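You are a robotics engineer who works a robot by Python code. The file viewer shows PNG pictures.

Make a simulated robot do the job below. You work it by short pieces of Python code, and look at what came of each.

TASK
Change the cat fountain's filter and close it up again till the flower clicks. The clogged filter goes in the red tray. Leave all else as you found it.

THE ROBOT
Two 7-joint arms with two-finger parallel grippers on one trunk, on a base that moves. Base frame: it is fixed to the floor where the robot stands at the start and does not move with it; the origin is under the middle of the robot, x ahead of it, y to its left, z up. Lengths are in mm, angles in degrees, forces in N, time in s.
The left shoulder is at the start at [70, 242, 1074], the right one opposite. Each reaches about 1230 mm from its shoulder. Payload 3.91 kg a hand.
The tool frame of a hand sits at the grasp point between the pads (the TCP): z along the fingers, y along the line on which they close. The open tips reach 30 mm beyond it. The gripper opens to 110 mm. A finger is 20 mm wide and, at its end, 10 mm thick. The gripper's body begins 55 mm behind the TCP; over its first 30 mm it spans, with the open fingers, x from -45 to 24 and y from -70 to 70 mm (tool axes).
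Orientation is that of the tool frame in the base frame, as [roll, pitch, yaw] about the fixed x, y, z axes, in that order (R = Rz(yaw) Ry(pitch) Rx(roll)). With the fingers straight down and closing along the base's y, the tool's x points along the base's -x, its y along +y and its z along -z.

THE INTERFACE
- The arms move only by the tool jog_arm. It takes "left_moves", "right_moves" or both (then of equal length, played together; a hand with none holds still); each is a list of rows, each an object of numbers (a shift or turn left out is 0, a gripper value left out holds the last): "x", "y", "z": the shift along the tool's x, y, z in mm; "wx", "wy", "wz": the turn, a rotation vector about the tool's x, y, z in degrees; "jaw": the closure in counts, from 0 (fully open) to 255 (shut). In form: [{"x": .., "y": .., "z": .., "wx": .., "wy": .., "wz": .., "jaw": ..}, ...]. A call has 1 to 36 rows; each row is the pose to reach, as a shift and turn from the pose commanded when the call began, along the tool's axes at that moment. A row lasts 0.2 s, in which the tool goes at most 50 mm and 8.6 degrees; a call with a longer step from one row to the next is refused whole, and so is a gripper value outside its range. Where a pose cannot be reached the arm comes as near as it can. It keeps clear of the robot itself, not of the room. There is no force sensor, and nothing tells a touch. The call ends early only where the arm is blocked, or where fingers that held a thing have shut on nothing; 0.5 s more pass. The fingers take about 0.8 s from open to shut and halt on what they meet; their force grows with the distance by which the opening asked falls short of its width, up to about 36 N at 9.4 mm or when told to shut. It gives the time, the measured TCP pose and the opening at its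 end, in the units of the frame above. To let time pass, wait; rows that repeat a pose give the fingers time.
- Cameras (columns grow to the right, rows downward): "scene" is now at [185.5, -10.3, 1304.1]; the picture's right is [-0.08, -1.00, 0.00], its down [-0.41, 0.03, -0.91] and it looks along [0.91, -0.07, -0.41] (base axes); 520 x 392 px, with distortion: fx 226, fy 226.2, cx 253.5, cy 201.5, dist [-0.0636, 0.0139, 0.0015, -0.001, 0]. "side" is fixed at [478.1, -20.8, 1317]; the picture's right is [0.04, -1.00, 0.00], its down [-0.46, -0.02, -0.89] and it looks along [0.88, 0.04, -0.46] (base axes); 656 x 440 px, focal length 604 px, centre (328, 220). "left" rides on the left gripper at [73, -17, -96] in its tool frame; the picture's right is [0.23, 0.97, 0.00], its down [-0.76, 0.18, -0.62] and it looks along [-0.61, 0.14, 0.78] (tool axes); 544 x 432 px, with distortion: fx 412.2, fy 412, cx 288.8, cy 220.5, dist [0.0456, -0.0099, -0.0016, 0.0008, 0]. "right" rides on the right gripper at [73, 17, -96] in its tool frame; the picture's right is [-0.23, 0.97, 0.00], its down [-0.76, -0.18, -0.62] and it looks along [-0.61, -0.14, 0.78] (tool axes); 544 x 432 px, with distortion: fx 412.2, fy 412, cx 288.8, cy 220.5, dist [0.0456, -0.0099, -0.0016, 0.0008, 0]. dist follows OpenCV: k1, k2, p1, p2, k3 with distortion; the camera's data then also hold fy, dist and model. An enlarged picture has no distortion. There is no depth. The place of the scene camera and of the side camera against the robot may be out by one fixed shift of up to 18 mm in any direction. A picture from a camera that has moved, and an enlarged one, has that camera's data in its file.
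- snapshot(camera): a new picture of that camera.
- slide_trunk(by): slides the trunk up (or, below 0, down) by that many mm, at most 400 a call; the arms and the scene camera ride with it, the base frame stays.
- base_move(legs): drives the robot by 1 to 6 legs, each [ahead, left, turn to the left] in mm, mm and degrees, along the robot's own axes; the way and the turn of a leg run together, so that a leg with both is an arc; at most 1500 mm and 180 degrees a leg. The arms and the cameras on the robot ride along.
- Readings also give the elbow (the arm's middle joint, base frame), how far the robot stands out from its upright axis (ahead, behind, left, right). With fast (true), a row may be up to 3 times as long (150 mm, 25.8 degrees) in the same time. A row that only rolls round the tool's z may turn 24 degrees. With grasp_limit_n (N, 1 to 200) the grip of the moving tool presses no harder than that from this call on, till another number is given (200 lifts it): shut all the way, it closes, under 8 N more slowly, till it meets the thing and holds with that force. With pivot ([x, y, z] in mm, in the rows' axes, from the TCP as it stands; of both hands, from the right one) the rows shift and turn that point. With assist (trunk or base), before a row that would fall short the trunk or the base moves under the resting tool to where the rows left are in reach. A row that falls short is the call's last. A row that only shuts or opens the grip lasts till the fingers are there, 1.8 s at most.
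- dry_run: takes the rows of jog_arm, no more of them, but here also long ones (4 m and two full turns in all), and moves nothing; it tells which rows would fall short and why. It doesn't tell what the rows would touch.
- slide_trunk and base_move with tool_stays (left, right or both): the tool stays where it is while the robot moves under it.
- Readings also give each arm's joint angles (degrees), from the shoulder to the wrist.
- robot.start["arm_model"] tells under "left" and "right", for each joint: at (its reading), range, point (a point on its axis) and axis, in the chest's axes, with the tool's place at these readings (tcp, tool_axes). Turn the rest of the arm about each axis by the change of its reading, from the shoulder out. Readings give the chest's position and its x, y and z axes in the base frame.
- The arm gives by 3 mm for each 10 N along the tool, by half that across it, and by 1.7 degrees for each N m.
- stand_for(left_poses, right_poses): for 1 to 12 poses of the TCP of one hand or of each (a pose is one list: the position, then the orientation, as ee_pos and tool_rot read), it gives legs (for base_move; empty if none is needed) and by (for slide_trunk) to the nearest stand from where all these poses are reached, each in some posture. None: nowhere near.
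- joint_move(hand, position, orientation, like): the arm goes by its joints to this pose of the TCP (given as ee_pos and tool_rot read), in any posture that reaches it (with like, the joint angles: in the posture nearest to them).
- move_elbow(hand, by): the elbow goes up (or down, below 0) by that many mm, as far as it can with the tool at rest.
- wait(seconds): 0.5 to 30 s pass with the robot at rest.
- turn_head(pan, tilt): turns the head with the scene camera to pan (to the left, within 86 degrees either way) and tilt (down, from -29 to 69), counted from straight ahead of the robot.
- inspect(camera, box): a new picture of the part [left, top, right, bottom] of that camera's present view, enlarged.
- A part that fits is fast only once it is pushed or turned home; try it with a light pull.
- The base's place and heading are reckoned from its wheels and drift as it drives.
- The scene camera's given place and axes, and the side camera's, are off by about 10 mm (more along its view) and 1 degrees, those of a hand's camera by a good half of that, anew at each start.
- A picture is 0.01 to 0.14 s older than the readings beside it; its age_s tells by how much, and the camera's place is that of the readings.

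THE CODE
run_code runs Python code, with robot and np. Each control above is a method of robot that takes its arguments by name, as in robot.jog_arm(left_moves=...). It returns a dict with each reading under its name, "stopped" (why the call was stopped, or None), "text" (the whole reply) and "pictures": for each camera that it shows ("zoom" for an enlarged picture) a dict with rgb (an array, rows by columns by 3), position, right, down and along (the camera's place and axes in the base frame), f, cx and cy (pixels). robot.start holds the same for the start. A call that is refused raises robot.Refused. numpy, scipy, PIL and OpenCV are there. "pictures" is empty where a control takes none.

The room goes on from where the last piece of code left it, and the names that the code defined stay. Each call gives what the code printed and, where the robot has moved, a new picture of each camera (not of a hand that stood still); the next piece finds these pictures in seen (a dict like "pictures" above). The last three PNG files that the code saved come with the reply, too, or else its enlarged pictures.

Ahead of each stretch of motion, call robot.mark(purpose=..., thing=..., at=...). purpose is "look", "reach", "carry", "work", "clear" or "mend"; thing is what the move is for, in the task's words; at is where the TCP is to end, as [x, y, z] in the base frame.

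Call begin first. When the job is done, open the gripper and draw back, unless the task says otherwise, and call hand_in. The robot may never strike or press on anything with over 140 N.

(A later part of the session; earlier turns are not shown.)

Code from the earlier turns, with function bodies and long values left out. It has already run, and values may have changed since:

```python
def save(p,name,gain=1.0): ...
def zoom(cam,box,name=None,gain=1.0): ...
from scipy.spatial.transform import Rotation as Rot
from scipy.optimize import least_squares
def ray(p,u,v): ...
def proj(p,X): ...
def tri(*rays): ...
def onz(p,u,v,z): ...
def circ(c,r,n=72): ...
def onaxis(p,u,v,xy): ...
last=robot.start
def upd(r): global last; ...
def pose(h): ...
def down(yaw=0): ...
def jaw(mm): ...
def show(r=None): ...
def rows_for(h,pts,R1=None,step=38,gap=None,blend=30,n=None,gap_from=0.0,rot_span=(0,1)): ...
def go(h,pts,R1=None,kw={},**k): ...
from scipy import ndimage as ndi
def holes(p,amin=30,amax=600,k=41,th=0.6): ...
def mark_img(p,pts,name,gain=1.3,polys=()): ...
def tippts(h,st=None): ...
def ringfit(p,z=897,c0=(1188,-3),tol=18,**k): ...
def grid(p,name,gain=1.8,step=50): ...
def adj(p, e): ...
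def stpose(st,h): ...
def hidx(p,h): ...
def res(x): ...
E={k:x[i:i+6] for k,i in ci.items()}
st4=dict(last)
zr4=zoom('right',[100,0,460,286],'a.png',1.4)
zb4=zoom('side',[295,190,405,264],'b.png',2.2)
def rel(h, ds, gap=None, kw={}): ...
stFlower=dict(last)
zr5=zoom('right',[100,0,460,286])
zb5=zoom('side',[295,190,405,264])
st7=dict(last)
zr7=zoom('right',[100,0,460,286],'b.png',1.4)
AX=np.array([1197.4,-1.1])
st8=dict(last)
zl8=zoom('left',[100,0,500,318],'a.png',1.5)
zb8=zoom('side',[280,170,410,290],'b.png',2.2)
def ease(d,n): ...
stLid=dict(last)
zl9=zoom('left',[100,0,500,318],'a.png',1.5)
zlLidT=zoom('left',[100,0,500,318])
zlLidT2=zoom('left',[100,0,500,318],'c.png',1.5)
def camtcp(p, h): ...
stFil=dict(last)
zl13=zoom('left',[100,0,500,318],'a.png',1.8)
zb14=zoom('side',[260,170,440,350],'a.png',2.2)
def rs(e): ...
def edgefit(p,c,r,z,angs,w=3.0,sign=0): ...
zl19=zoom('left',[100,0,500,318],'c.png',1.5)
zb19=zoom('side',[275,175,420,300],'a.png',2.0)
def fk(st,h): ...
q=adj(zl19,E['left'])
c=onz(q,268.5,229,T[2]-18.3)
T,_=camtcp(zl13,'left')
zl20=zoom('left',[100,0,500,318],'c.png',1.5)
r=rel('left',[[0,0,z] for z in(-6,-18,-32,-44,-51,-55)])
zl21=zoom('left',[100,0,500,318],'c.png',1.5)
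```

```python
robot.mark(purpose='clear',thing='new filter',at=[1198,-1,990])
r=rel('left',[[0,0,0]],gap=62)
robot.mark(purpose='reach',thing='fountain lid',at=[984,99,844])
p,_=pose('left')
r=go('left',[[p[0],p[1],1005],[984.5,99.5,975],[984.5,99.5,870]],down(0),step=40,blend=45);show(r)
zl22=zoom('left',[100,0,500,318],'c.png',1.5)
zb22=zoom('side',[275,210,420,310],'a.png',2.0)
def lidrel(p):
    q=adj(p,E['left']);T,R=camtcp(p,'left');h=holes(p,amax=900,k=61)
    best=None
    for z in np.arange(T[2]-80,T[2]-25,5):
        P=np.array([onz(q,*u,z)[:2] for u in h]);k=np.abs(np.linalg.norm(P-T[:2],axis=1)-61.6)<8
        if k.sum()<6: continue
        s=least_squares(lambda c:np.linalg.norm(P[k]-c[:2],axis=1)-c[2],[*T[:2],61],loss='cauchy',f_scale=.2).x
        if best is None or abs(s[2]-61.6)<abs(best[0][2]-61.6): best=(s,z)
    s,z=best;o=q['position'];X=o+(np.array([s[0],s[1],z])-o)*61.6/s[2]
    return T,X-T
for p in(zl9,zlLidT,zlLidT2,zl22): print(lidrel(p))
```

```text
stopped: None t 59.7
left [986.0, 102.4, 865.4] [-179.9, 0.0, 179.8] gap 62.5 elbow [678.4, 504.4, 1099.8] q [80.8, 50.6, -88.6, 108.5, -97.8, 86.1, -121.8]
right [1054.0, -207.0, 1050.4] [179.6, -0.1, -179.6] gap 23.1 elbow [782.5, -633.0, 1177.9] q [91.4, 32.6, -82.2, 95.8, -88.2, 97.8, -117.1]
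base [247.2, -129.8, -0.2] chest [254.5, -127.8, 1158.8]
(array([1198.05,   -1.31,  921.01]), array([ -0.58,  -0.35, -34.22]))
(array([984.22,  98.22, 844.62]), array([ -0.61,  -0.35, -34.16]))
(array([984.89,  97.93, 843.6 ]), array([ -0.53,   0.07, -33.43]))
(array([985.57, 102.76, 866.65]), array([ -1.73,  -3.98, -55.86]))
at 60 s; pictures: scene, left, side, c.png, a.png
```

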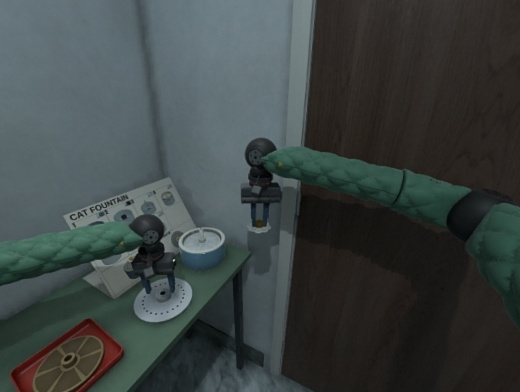

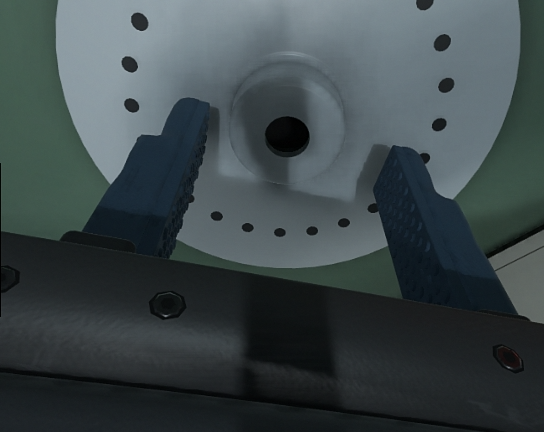

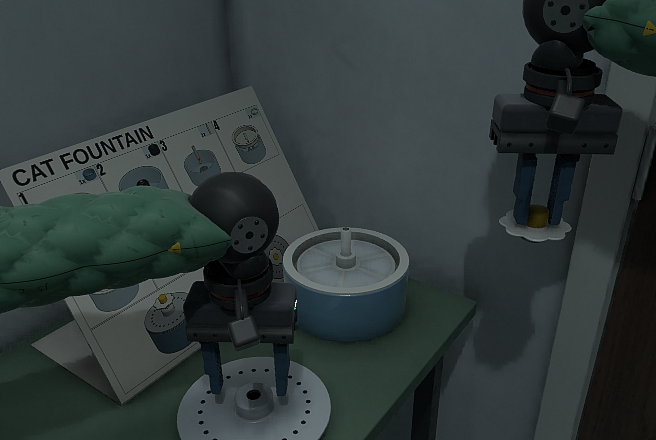

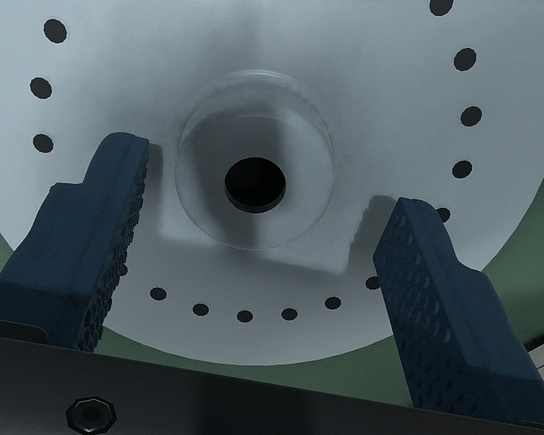

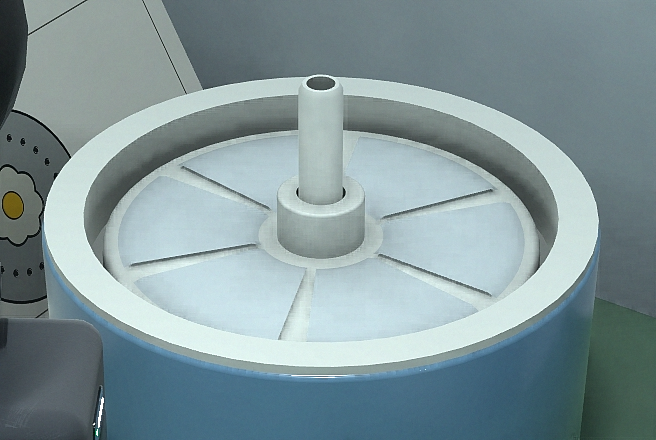

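```python
r=rel('left',[[-1.2*a,-3.7*a,z] for a,z in((.7,-6),(1,-16),(1,-21.5))])
r=rel('left',[[0,0,0]],gap=0);show(r)
zl23=zoom('left',[100,0,500,318]);print(lidrel(zl23))
assert 41<last['left_finger_gap']<47
robot.mark(purpose='carry',thing='fountain lid',at=[1198,-1,921])
p,_=pose('left')
r=go('left',[[p[0],p[1],1000],[1198.3,-1,1008],[1198.3,-1,980]],down(0),step=38,blend=55);show(r)
zl24=zoom('left',[100,0,500,318],'c.png',1.5);print(lidrel(zl24),fk(last,'left')+[8.4,0,-9])
zb24=zoom('side',[270,175,425,300],'a.png',2.0)
zz=np.mean([last['left_ee_pos'][2],camtcp(zl24,'left')[0][2],fk(last,'left')[2]-9])+lidrel(zl24)[1][2]
print(zz,ringfit(adj(zb24,E['side']),z=zz,c0=AX)[0],ringfit(adj(zb8,E['side']),z=886.9,c0=AX)[0])
```

```text
stopped: None t 61.7
left [983.4, 97.4, 846.6] [-179.9, 0.3, 179.7] gap 44.5 elbow [681.7, 503.6, 1088.5] q [79.5, 50.1, -89.1, 108.4, -99.4, 84.8, -121.3]
right [1054.0, -207.2, 1050.3] [179.6, -0.1, -179.7] gap 23.1 elbow [782.5, -633.0, 1177.9] q [91.4, 32.5, -82.2, 95.7, -88.2, 97.8, -117.1]
base [247.2, -129.9, -0.2] chest [254.3, -128.0, 1158.8]
(array([983.98,  96.77, 846.85]), array([ -0.27,  -0.37, -36.44]))
stopped: None t 65.1
left [1200.4, 1.1, 978.5] [179.7, -0.2, -179.7] gap 44.5 elbow [809.8, 329.0, 1157.1] q [89.0, 27.6, -86.1, 73.0, -92.5, 92.8, -134.3]
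right [1054.3, -208.0, 1050.4] [179.5, -0.1, -179.7] gap 23.1 elbow [785.0, -633.9, 1175.5] q [91.4, 32.6, -82.2, 96.0, -88.2, 97.7, -116.9]
base [247.2, -129.9, -0.2] chest [255.1, -129.3, 1159.6]
(array([1199.92,    0.22,  977.53]), array([ -0.69,   0.18, -36.53])) [1198.34   -0.24  978.34]
941.5929649411952 [1199.72    0.56   61.56] [1197.01   -0.91   61.78]
at 65 s; pictures: scene, left, side, c.png, a.png
```

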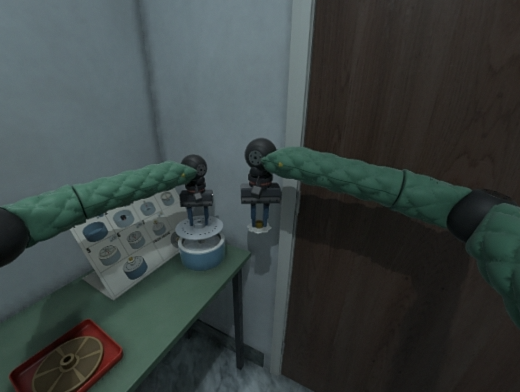

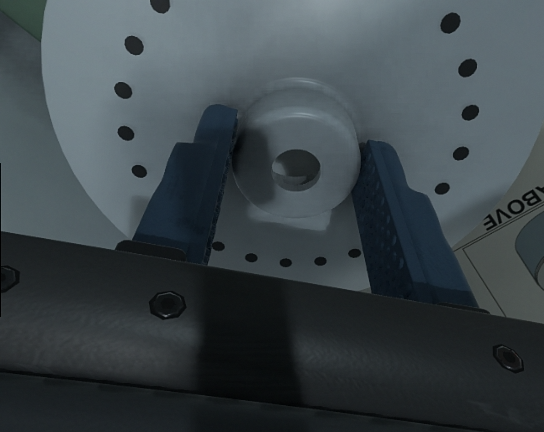

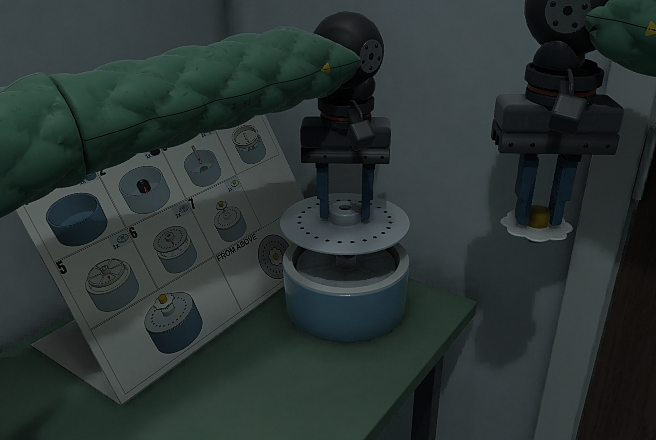

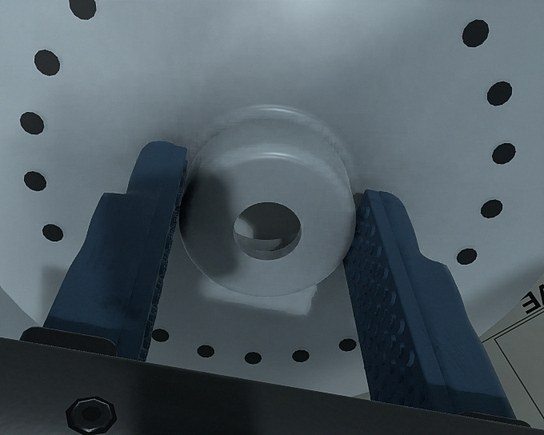

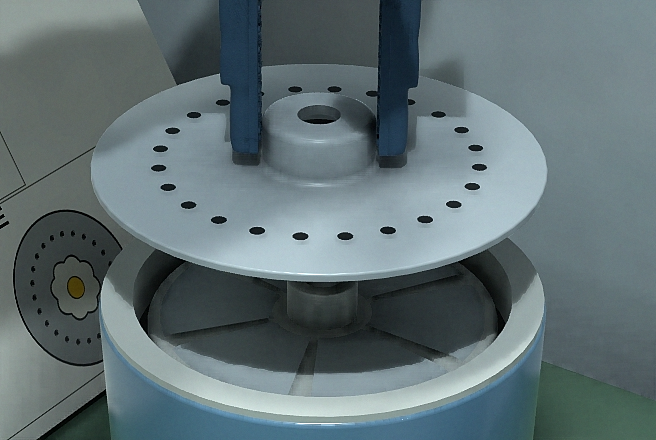

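```python
r=rel('left',[[-1.3,-1.5,z] for z in(-5,-14,-22,-28,-34)]);show(r)
zl25=zoom('left',[100,0,500,318],'c.png',1.5);print(lidrel(zl25),fk(last,'left')+[8.4,0,-9])
zb25=zoom('side',[270,175,425,300],'a.png',2.0)
```

```text
stopped: None t 66.5
left [1198.5, -0.3, 945.3] [179.7, -0.2, -179.7] gap 44.5 elbow [810.2, 330.7, 1140.4] q [87.2, 27.6, -86.7, 73.1, -93.5, 91.0, -134.1]
right [1054.4, -207.9, 1050.5] [179.5, -0.1, -179.7] gap 23.1 elbow [785.0, -633.9, 1175.5] q [91.4, 32.6, -82.2, 96.0, -88.3, 97.7, -116.9]
base [247.2, -129.8, -0.2] chest [255.1, -129.2, 1159.7]
(array([1198.69,   -0.9 ,  944.38]), array([ -0.83,   0.11, -36.55])) [1197.43   -1.16  945.78]
at 66 s; pictures: scene, left, side, c.png, a.png
```

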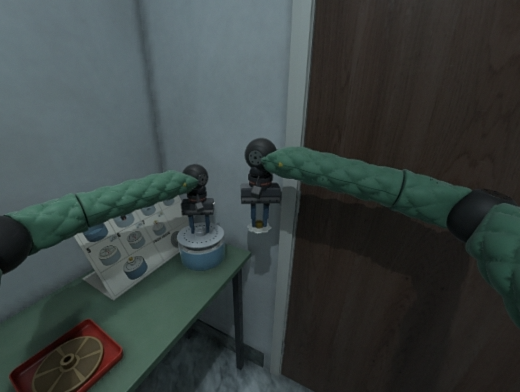

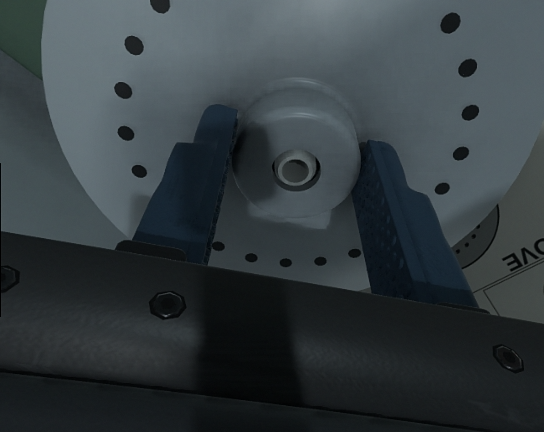

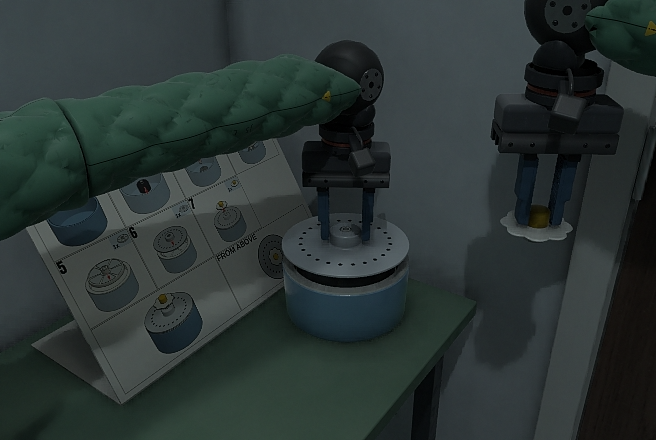

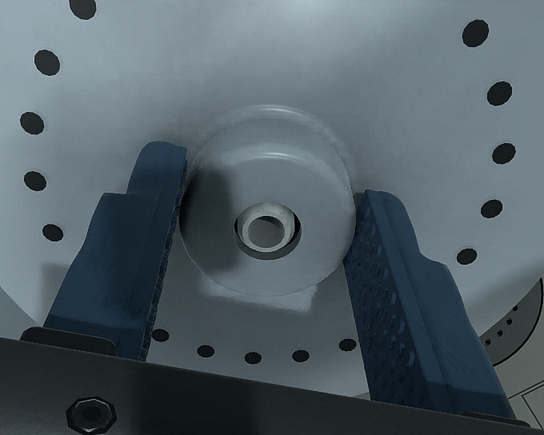

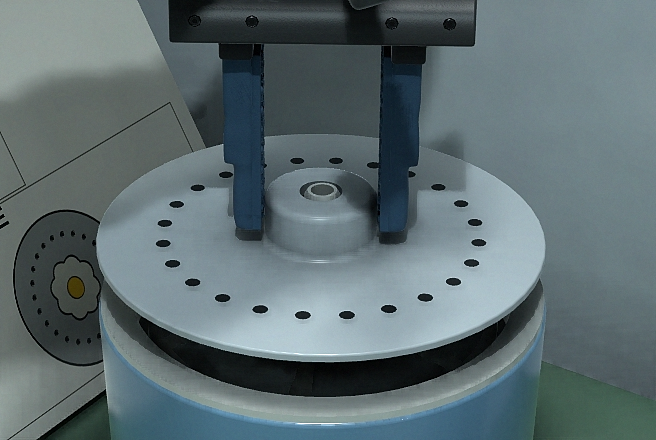

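```python
r=rel('left',[[-0.3,-0.2,z] for z in(-6,-14,-20,-23)]);show(r)
zb26=zoom('side',[280,170,410,290],'a.png',2.2)
print(ringfit(adj(zb26,E['side']),z=886.9,c0=AX)[0],ringfit(adj(zb8,E['side']),z=886.9,c0=AX)[0])
```

```text
stopped: None t 67.5
left [1197.7, -1.1, 924.2] [180.0, -0.1, -179.5] gap 44.5 elbow [809.7, 327.8, 1126.2] q [85.9, 27.7, -87.0, 73.1, -94.1, 89.6, -134.0]
right [1053.9, -207.8, 1050.9] [179.5, -0.1, -179.7] gap 23.1 elbow [785.0, -633.9, 1175.5] q [91.4, 32.6, -82.2, 96.0, -88.3, 97.7, -116.9]
base [247.2, -129.8, -0.2] chest [254.6, -129.2, 1159.8]
[1197.15   -1.01   61.8 ] [1197.01   -0.91   61.78]
at 68 s; pictures: scene, left, side, a.png
```

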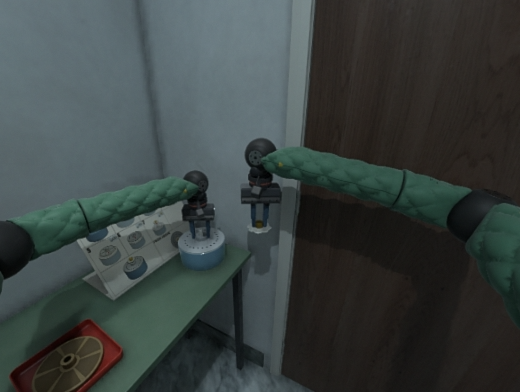

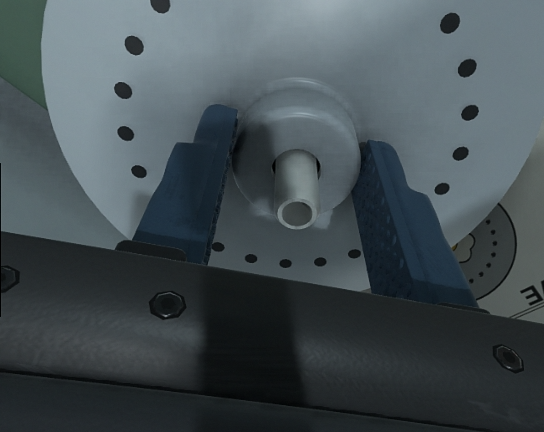

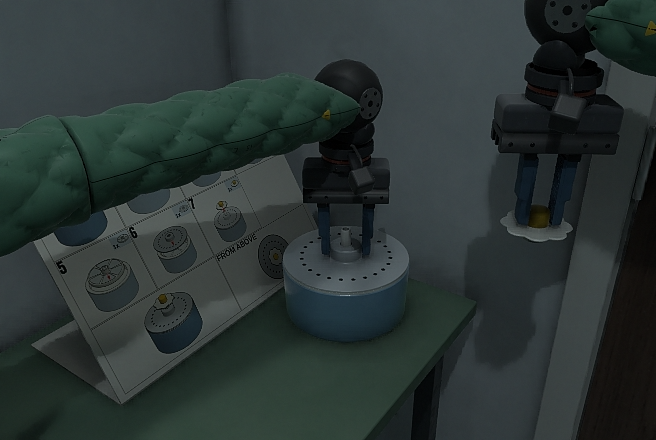

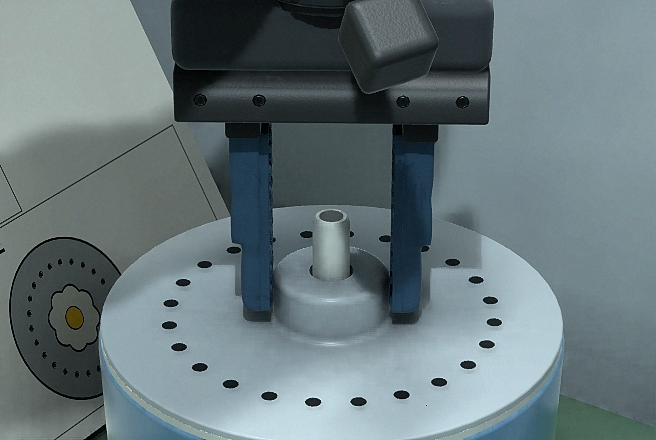

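```python
robot.mark(purpose='clear',thing='fountain lid',at=[950,200,1090])
r=rel('left',[[0,0,0]],gap=66)
robot.mark(purpose='carry',thing='flower',at=[1198,-1,987])
p,_=pose('left')
rl=rows_for('left',[[p[0],p[1],1010],[950,200,1090]],down(0),n=11,blend=45,gap=110,gap_from=.25);rl+=[rl[-1]]*4
rr=rows_for('right',[[1198.2,-1.2,1025],[1198.2,-1.2,989]],Rot.from_euler('xyz',st7['right_tool_rot'],degrees=True),n=10,blend=40);rr=[dict(x=0.)]*5+rr
r=upd(robot.jog_arm(left_moves=rl,right_moves=rr));show(r);st27=dict(last)
zb27=zoom('side',[290,170,400,270],'a.png',2.2)
zr27=zoom('right',[100,0,460,286],'b.png',1.4)
def lidrelR(p):
    q=adj(p,E['right']);T,R=camtcp(p,'right');s=ringfit(q,z=886.9,c0=AX,tol=8)[0]
    o=q['position'];X=o+(np.array([s[0],s[1],886.9])-o)*61.85/s[2]
    return T,X-T,R.as_euler('xyz',degrees=True)
for st,p in((st4,zr4),(stFlower,zr5),(st7,zr7),(last,zr27)): print(st['right_ee_pos'],fk(st,'right'),lidrelR(p))
```

```text
stopped: None t 72.6
left [949.5, 198.7, 1091.9] [180.0, -0.1, 180.0] gap 110.2 elbow [614.4, 565.5, 1190.2] q [94.3, 60.4, -80.6, 112.4, -83.5, 101.1, -127.0]
right [1198.4, -5.0, 989.4] [179.7, -0.1, -179.8] gap 23.1 elbow [853.3, -380.9, 1161.4] q [89.8, 4.9, -85.6, 57.8, -92.7, 92.9, -127.7]
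base [247.2, -129.8, -0.2] chest [254.6, -125.0, 1159.3]
[1198.8, -1.8, 961.7] [1189.33    0.77  972.51] (array([1198.41,   -0.93,  961.95]), array([ -0.01,   0.79, -75.6 ]), array([ 179.9 ,   -0.1 , -179.75]))
[1197.8, -1.7, 963.2] [1188.71    0.96  972.65] (array([1197.73,   -0.95,  962.12]), array([  0.61,  -0.12, -75.59]), array([ 179.56,   -0.2 , -179.74]))
[1198.8, -1.0, 1013.5] [1189.82    0.45 1024.21] (array([1199.09,   -1.1 , 1013.24]), array([  -0.14,   -0.29, -126.57]), array([ 179.56,   -0.1 , -179.79]))
[1198.4, -5.0, 989.4] [1188.76   -4.79  999.47] (array([1198.3 ,   -4.92,  989.92]), array([   0.01,    3.75, -103.15]), array([ 179.82,   -0.03, -179.85]))
at 73 s; pictures: scene, right, left, side, a.png, b.png
```

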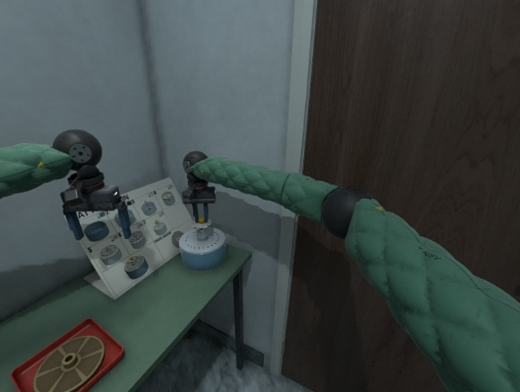

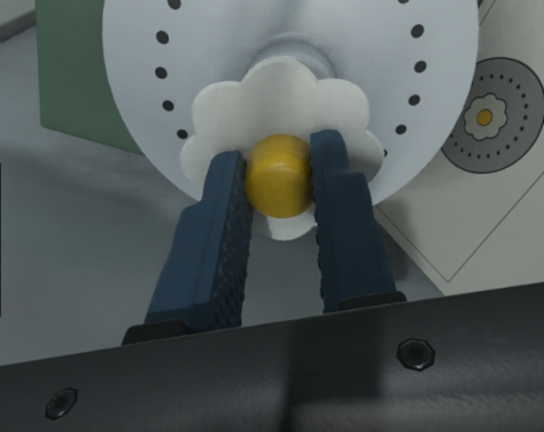

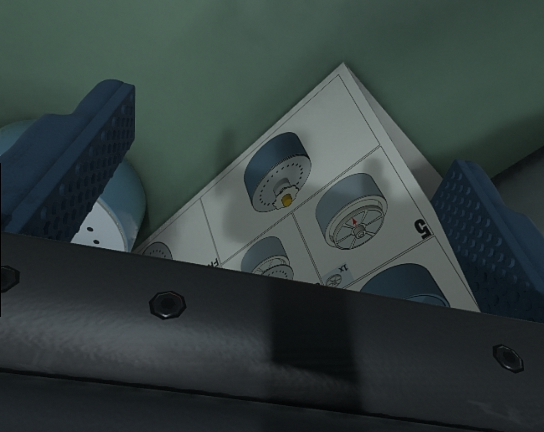

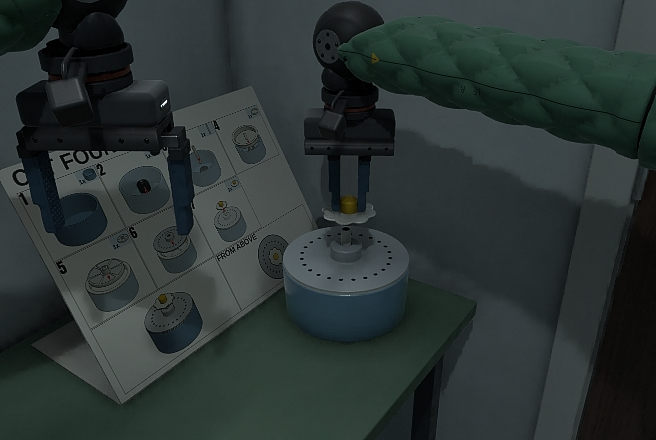

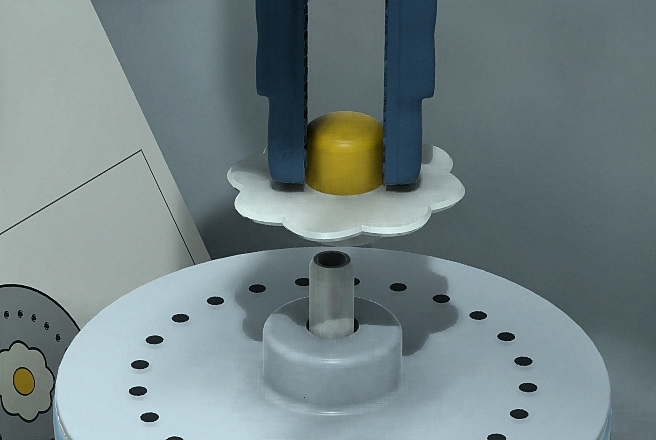

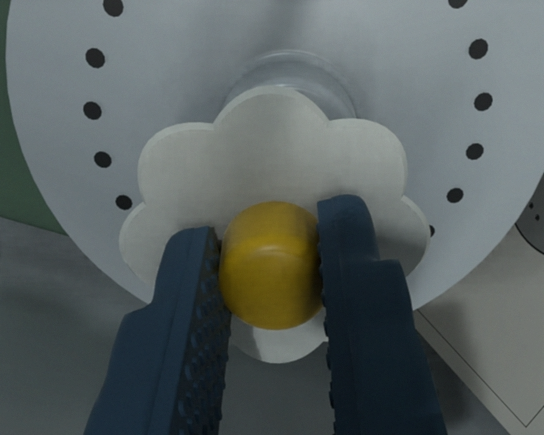

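```python
robot.mark(purpose='work',thing='flower',at=[1198,-1,961])
r=rel('right',[[-0.3,4.2,z] for z in(-3,-7,-11,-15,-19)]);show(r)
zb28=zoom('side',[295,190,405,264],'a.png',2.2)
zr28=zoom('right',[100,0,460,286],'b.png',1.4);print(lidrelR(zr28))
save(zb5,'c.png',2.2)
```

```text
stopped: None t 74.0
left [949.5, 198.9, 1091.9] [180.0, -0.1, 180.0] gap 110.2 elbow [614.4, 565.5, 1190.2] q [94.3, 60.4, -80.6, 112.4, -83.6, 101.0, -127.1]
right [1198.5, -0.3, 969.3] [179.8, -0.2, -179.8] gap 23.1 elbow [855.1, -377.7, 1151.6] q [88.8, 4.3, -86.2, 57.0, -93.2, 91.9, -127.9]
base [247.2, -129.9, -0.2] chest [254.2, -125.0, 1159.3]
(array([1198.2 ,   -0.74,  970.2 ]), array([ -0.3 ,  -1.28, -83.17]), array([ 179.97,   -0.15, -179.83]))
at 74 s; pictures: scene, right, side, a.png, b.png, c.png
```

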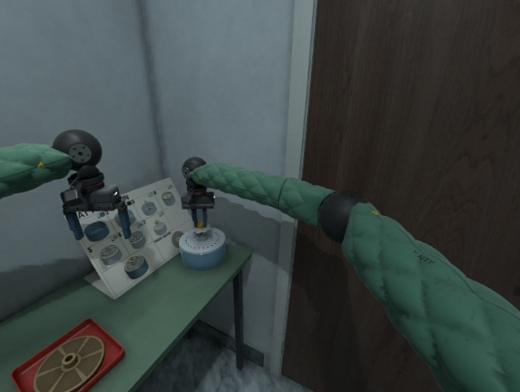

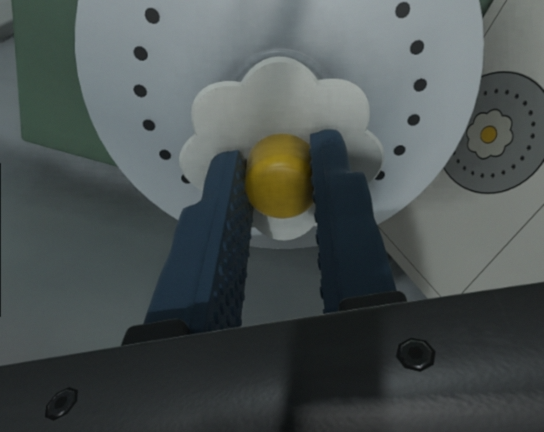

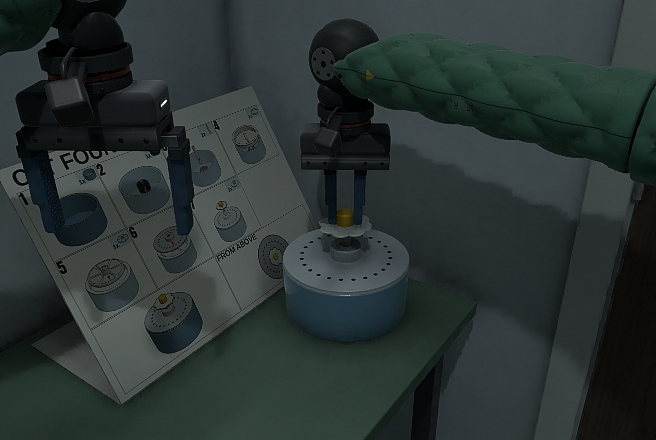

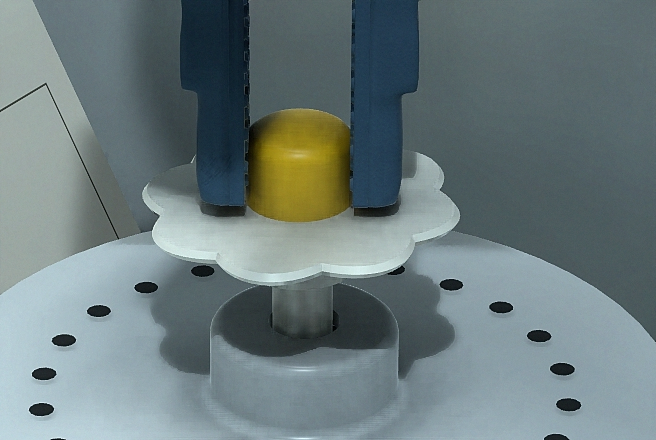

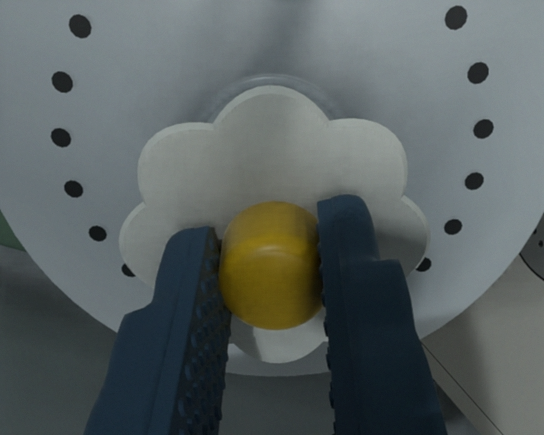

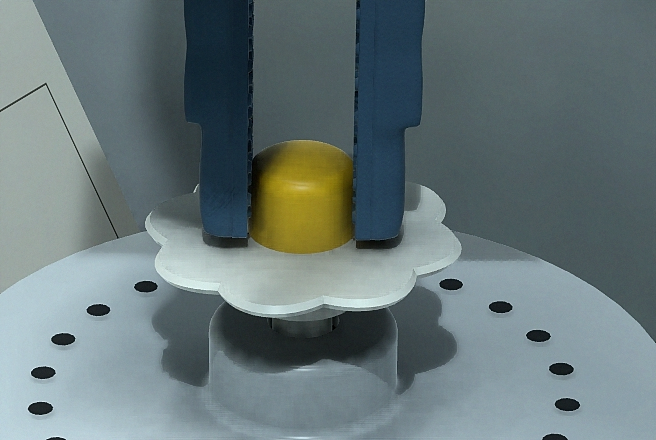

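```python
def knob(p):
    a=p['rgb'].astype(float);m=(a[...,0]>1.8*a[...,2]+8)&(a[...,1]>1.4*a[...,2]+4);L,n=ndi.label(m);m=L==np.argmax(np.bincount(L.ravel())[1:])+1
    ys,xs=np.nonzero(m);cx=int(xs.mean());cols=range(cx-12,cx+13)
    return np.array([xs.mean(),np.mean([np.nonzero(m[:,c])[0].min() for c in cols]),np.mean([np.nonzero(m[:,c])[0].max() for c in cols])])
r=rel('right',[[-0.2,-0.7,z] for z in(-3,-7,-11,-14)]);show(r)
zb29=zoom('side',[295,190,405,264],'a.png',2.2)
zr29=zoom('right',[100,0,460,286],'b.png',1.4);print(lidrelR(zr29))
print(knob(zb4),knob(zb5),knob(zb28),knob(zb29))
```

```text
stopped: None t 75.2
left [948.0, 200.2, 1091.0] [180.0, 0.0, 180.0] gap 110.2 elbow [614.4, 565.5, 1190.2] q [94.2, 60.3, -80.7, 112.3, -83.6, 101.0, -127.2]
right [1197.7, -1.0, 962.7] [179.6, -0.1, -179.8] gap 23.1 elbow [851.6, -374.5, 1146.9] q [88.3, 4.3, -86.3, 56.9, -93.4, 91.3, -128.0]
base [247.2, -129.9, -0.2] chest [252.7, -125.6, 1160.2]
(array([1197.17,   -0.18,  963.32]), array([  0.52,  -1.  , -75.65]), array([ 179.82,    0.06, -179.75]))
[304.45 142.28 252.68] [303.88 142.72 252.24] [300.2  111.28 220.76] [302.37 142.76 252.36]
at 75 s; pictures: scene, right, side, a.png, b.png
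```

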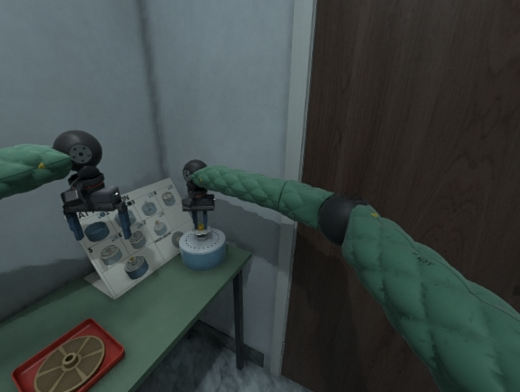

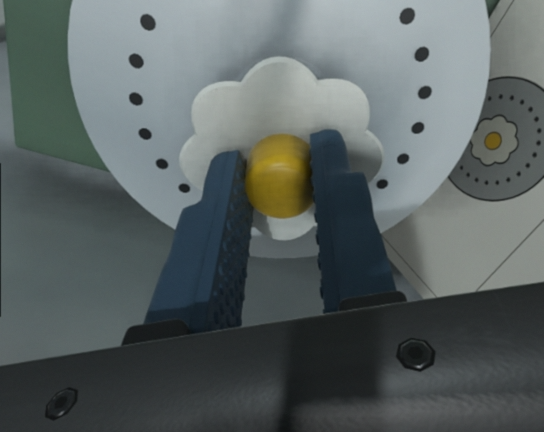

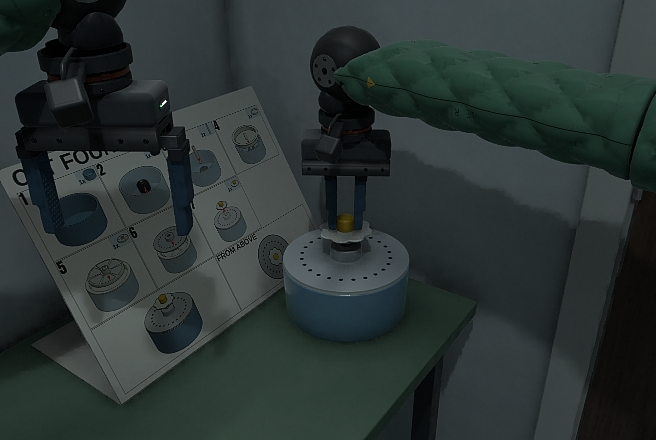

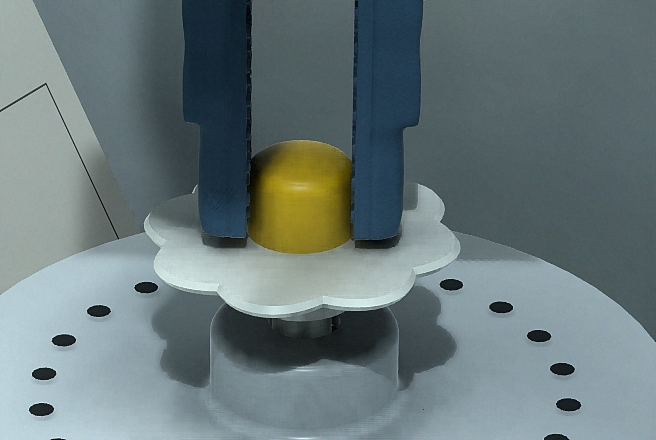

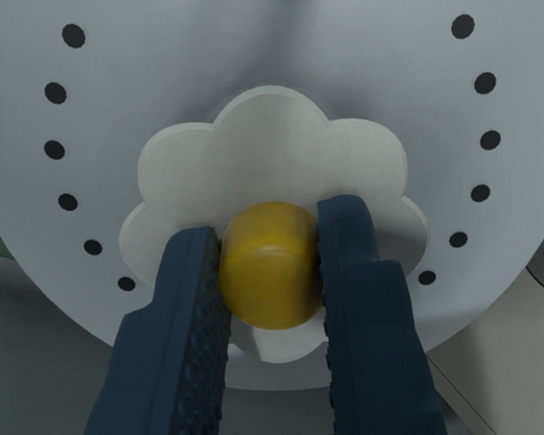

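```python
robot.mark(purpose='work',thing='flower',at=[1198,-1,968])
r=rel('right',[[0,-0.4,z] for z in(1.5,3,4.5,5.5,7,9,11.5)],gap=0,kw=dict(grasp_limit_n=2));show(r)
zb30=zoom('side',[295,190,405,264],'a.png',2.2)
zr30=zoom('right',[100,0,460,286],'b.png',1.4);print(lidrelR(zr30))
print(knob(zb4),knob(zb29),knob(zb30))
```

```text
stopped: None t 77.1
left [948.2, 200.4, 1091.1] [180.0, 0.0, 180.0] gap 110.2 elbow [610.7, 562.6, 1187.7] q [94.3, 60.4, -80.6, 112.6, -83.5, 101.0, -127.0]
right [1198.2, -1.3, 966.8] [180.0, 0.1, -179.8] gap 24.1 elbow [851.7, -382.6, 1149.5] q [88.7, 4.6, -86.4, 57.6, -93.5, 91.6, -127.5]
base [247.2, -129.8, -0.2] chest [254.4, -125.4, 1160.8]
(array([1197.05,   -1.75,  967.63]), array([  0.49,  -0.52, -80.78]), array([ 180.  ,    0.18, -179.81]))
[304.45 142.28 252.68] [302.37 142.76 252.36] [302.88 142.88 252.92]
at 77 s; pictures: scene, right, side, a.png, b.png
```

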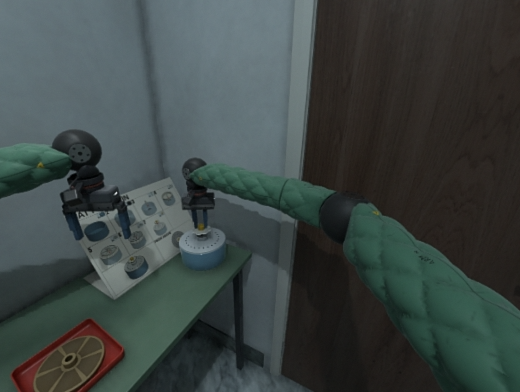

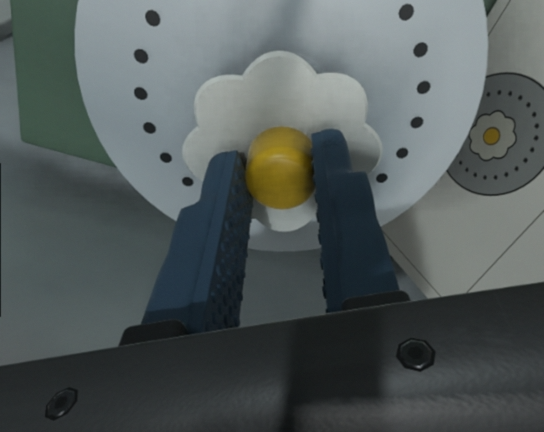

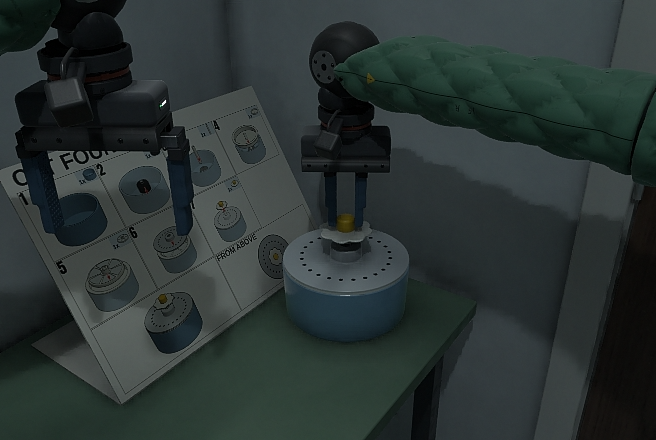

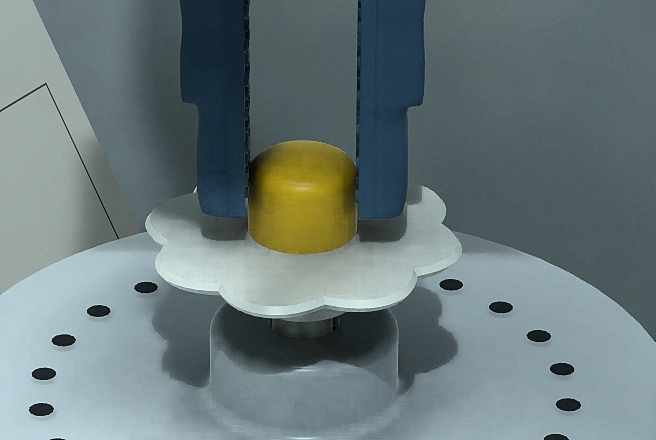

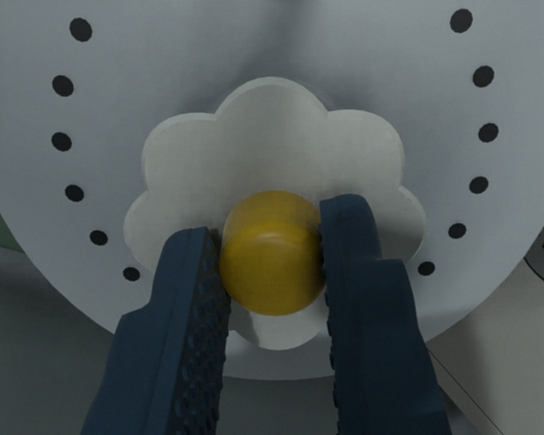

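```python
robot.mark(purpose='clear',thing='flower',at=[1060,-130,1085])
r=rel('right',[[0,0,0]],gap=50,kw=dict(grasp_limit_n=200));show(r)
assert last['right_finger_gap']>35
p,_=pose('right')
r=go('right',[[p[0],p[1],1040],[1060,-130,1085]],down(0),step=40,blend=40,gap=110);show(r)
zb31=zoom('side',[295,190,405,264]);print(knob(zb4),knob(zb31))
zoom('side',[270,200,420,350],'a.png',1.8)
zoom('scene',[0,270,200,392],'b.png',1.6)
```

```text
stopped: None t 77.9
left [948.5, 200.3, 1090.8] [180.0, -0.1, 180.0] gap 110.2 elbow [610.7, 562.6, 1187.7] q [94.2, 60.4, -80.6, 112.5, -83.5, 101.0, -127.0]
right [1198.6, -1.0, 967.2] [180.0, 0.0, -179.8] gap 49.8 elbow [855.6, -378.7, 1153.0] q [88.8, 4.4, -86.4, 57.4, -93.4, 91.7, -127.6]
base [247.2, -129.8, -0.2] chest [254.2, -125.4, 1160.7]
stopped: None t 80.2
left [948.7, 199.9, 1090.4] [180.0, -0.1, 180.0] gap 110.2 elbow [608.3, 563.1, 1188.9] q [94.1, 60.5, -80.7, 112.4, -83.6, 100.9, -127.3]
right [1059.9, -131.8, 1084.2] [179.8, 0.0, -179.7] gap 110.0 elbow [814.3, -568.5, 1197.0] q [93.5, 25.0, -81.7, 90.9, -87.1, 99.2, -114.1]
base [247.2, -129.8, -0.2] chest [252.9, -126.7, 1161.4]
[304.45 142.28 252.68] [302.71 141.28 252.68]
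at 80 s; pictures: scene, right, side, a.png, b.png
```

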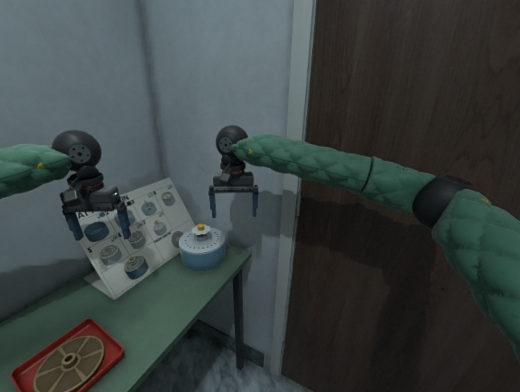

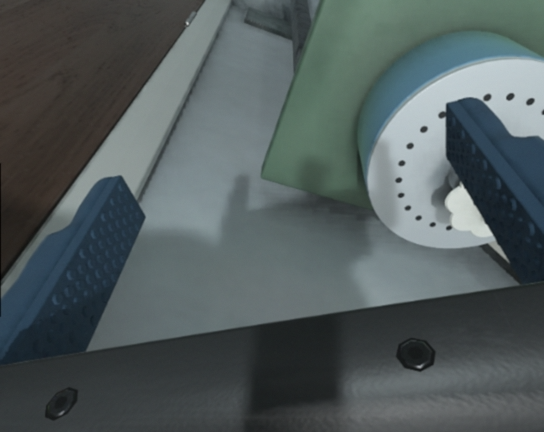

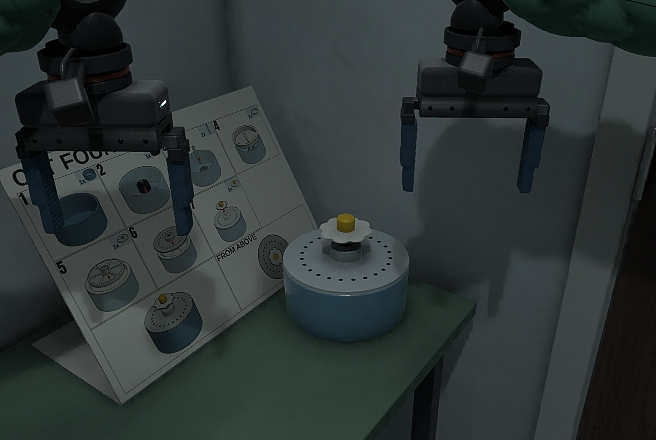

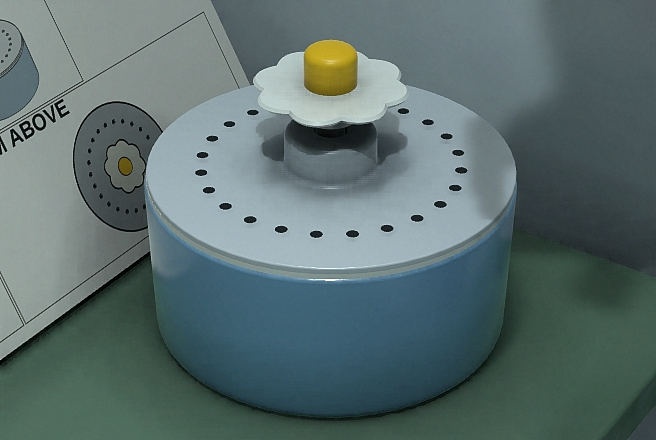

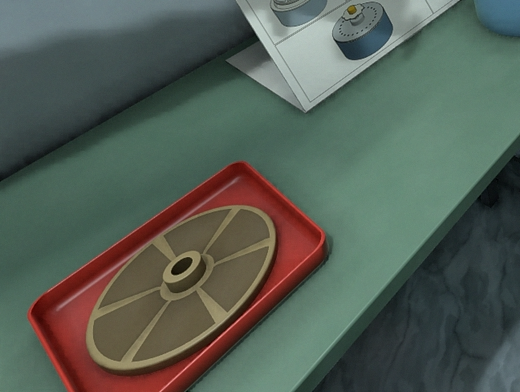

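Request:
hand_in()

```text
Handed in.
```

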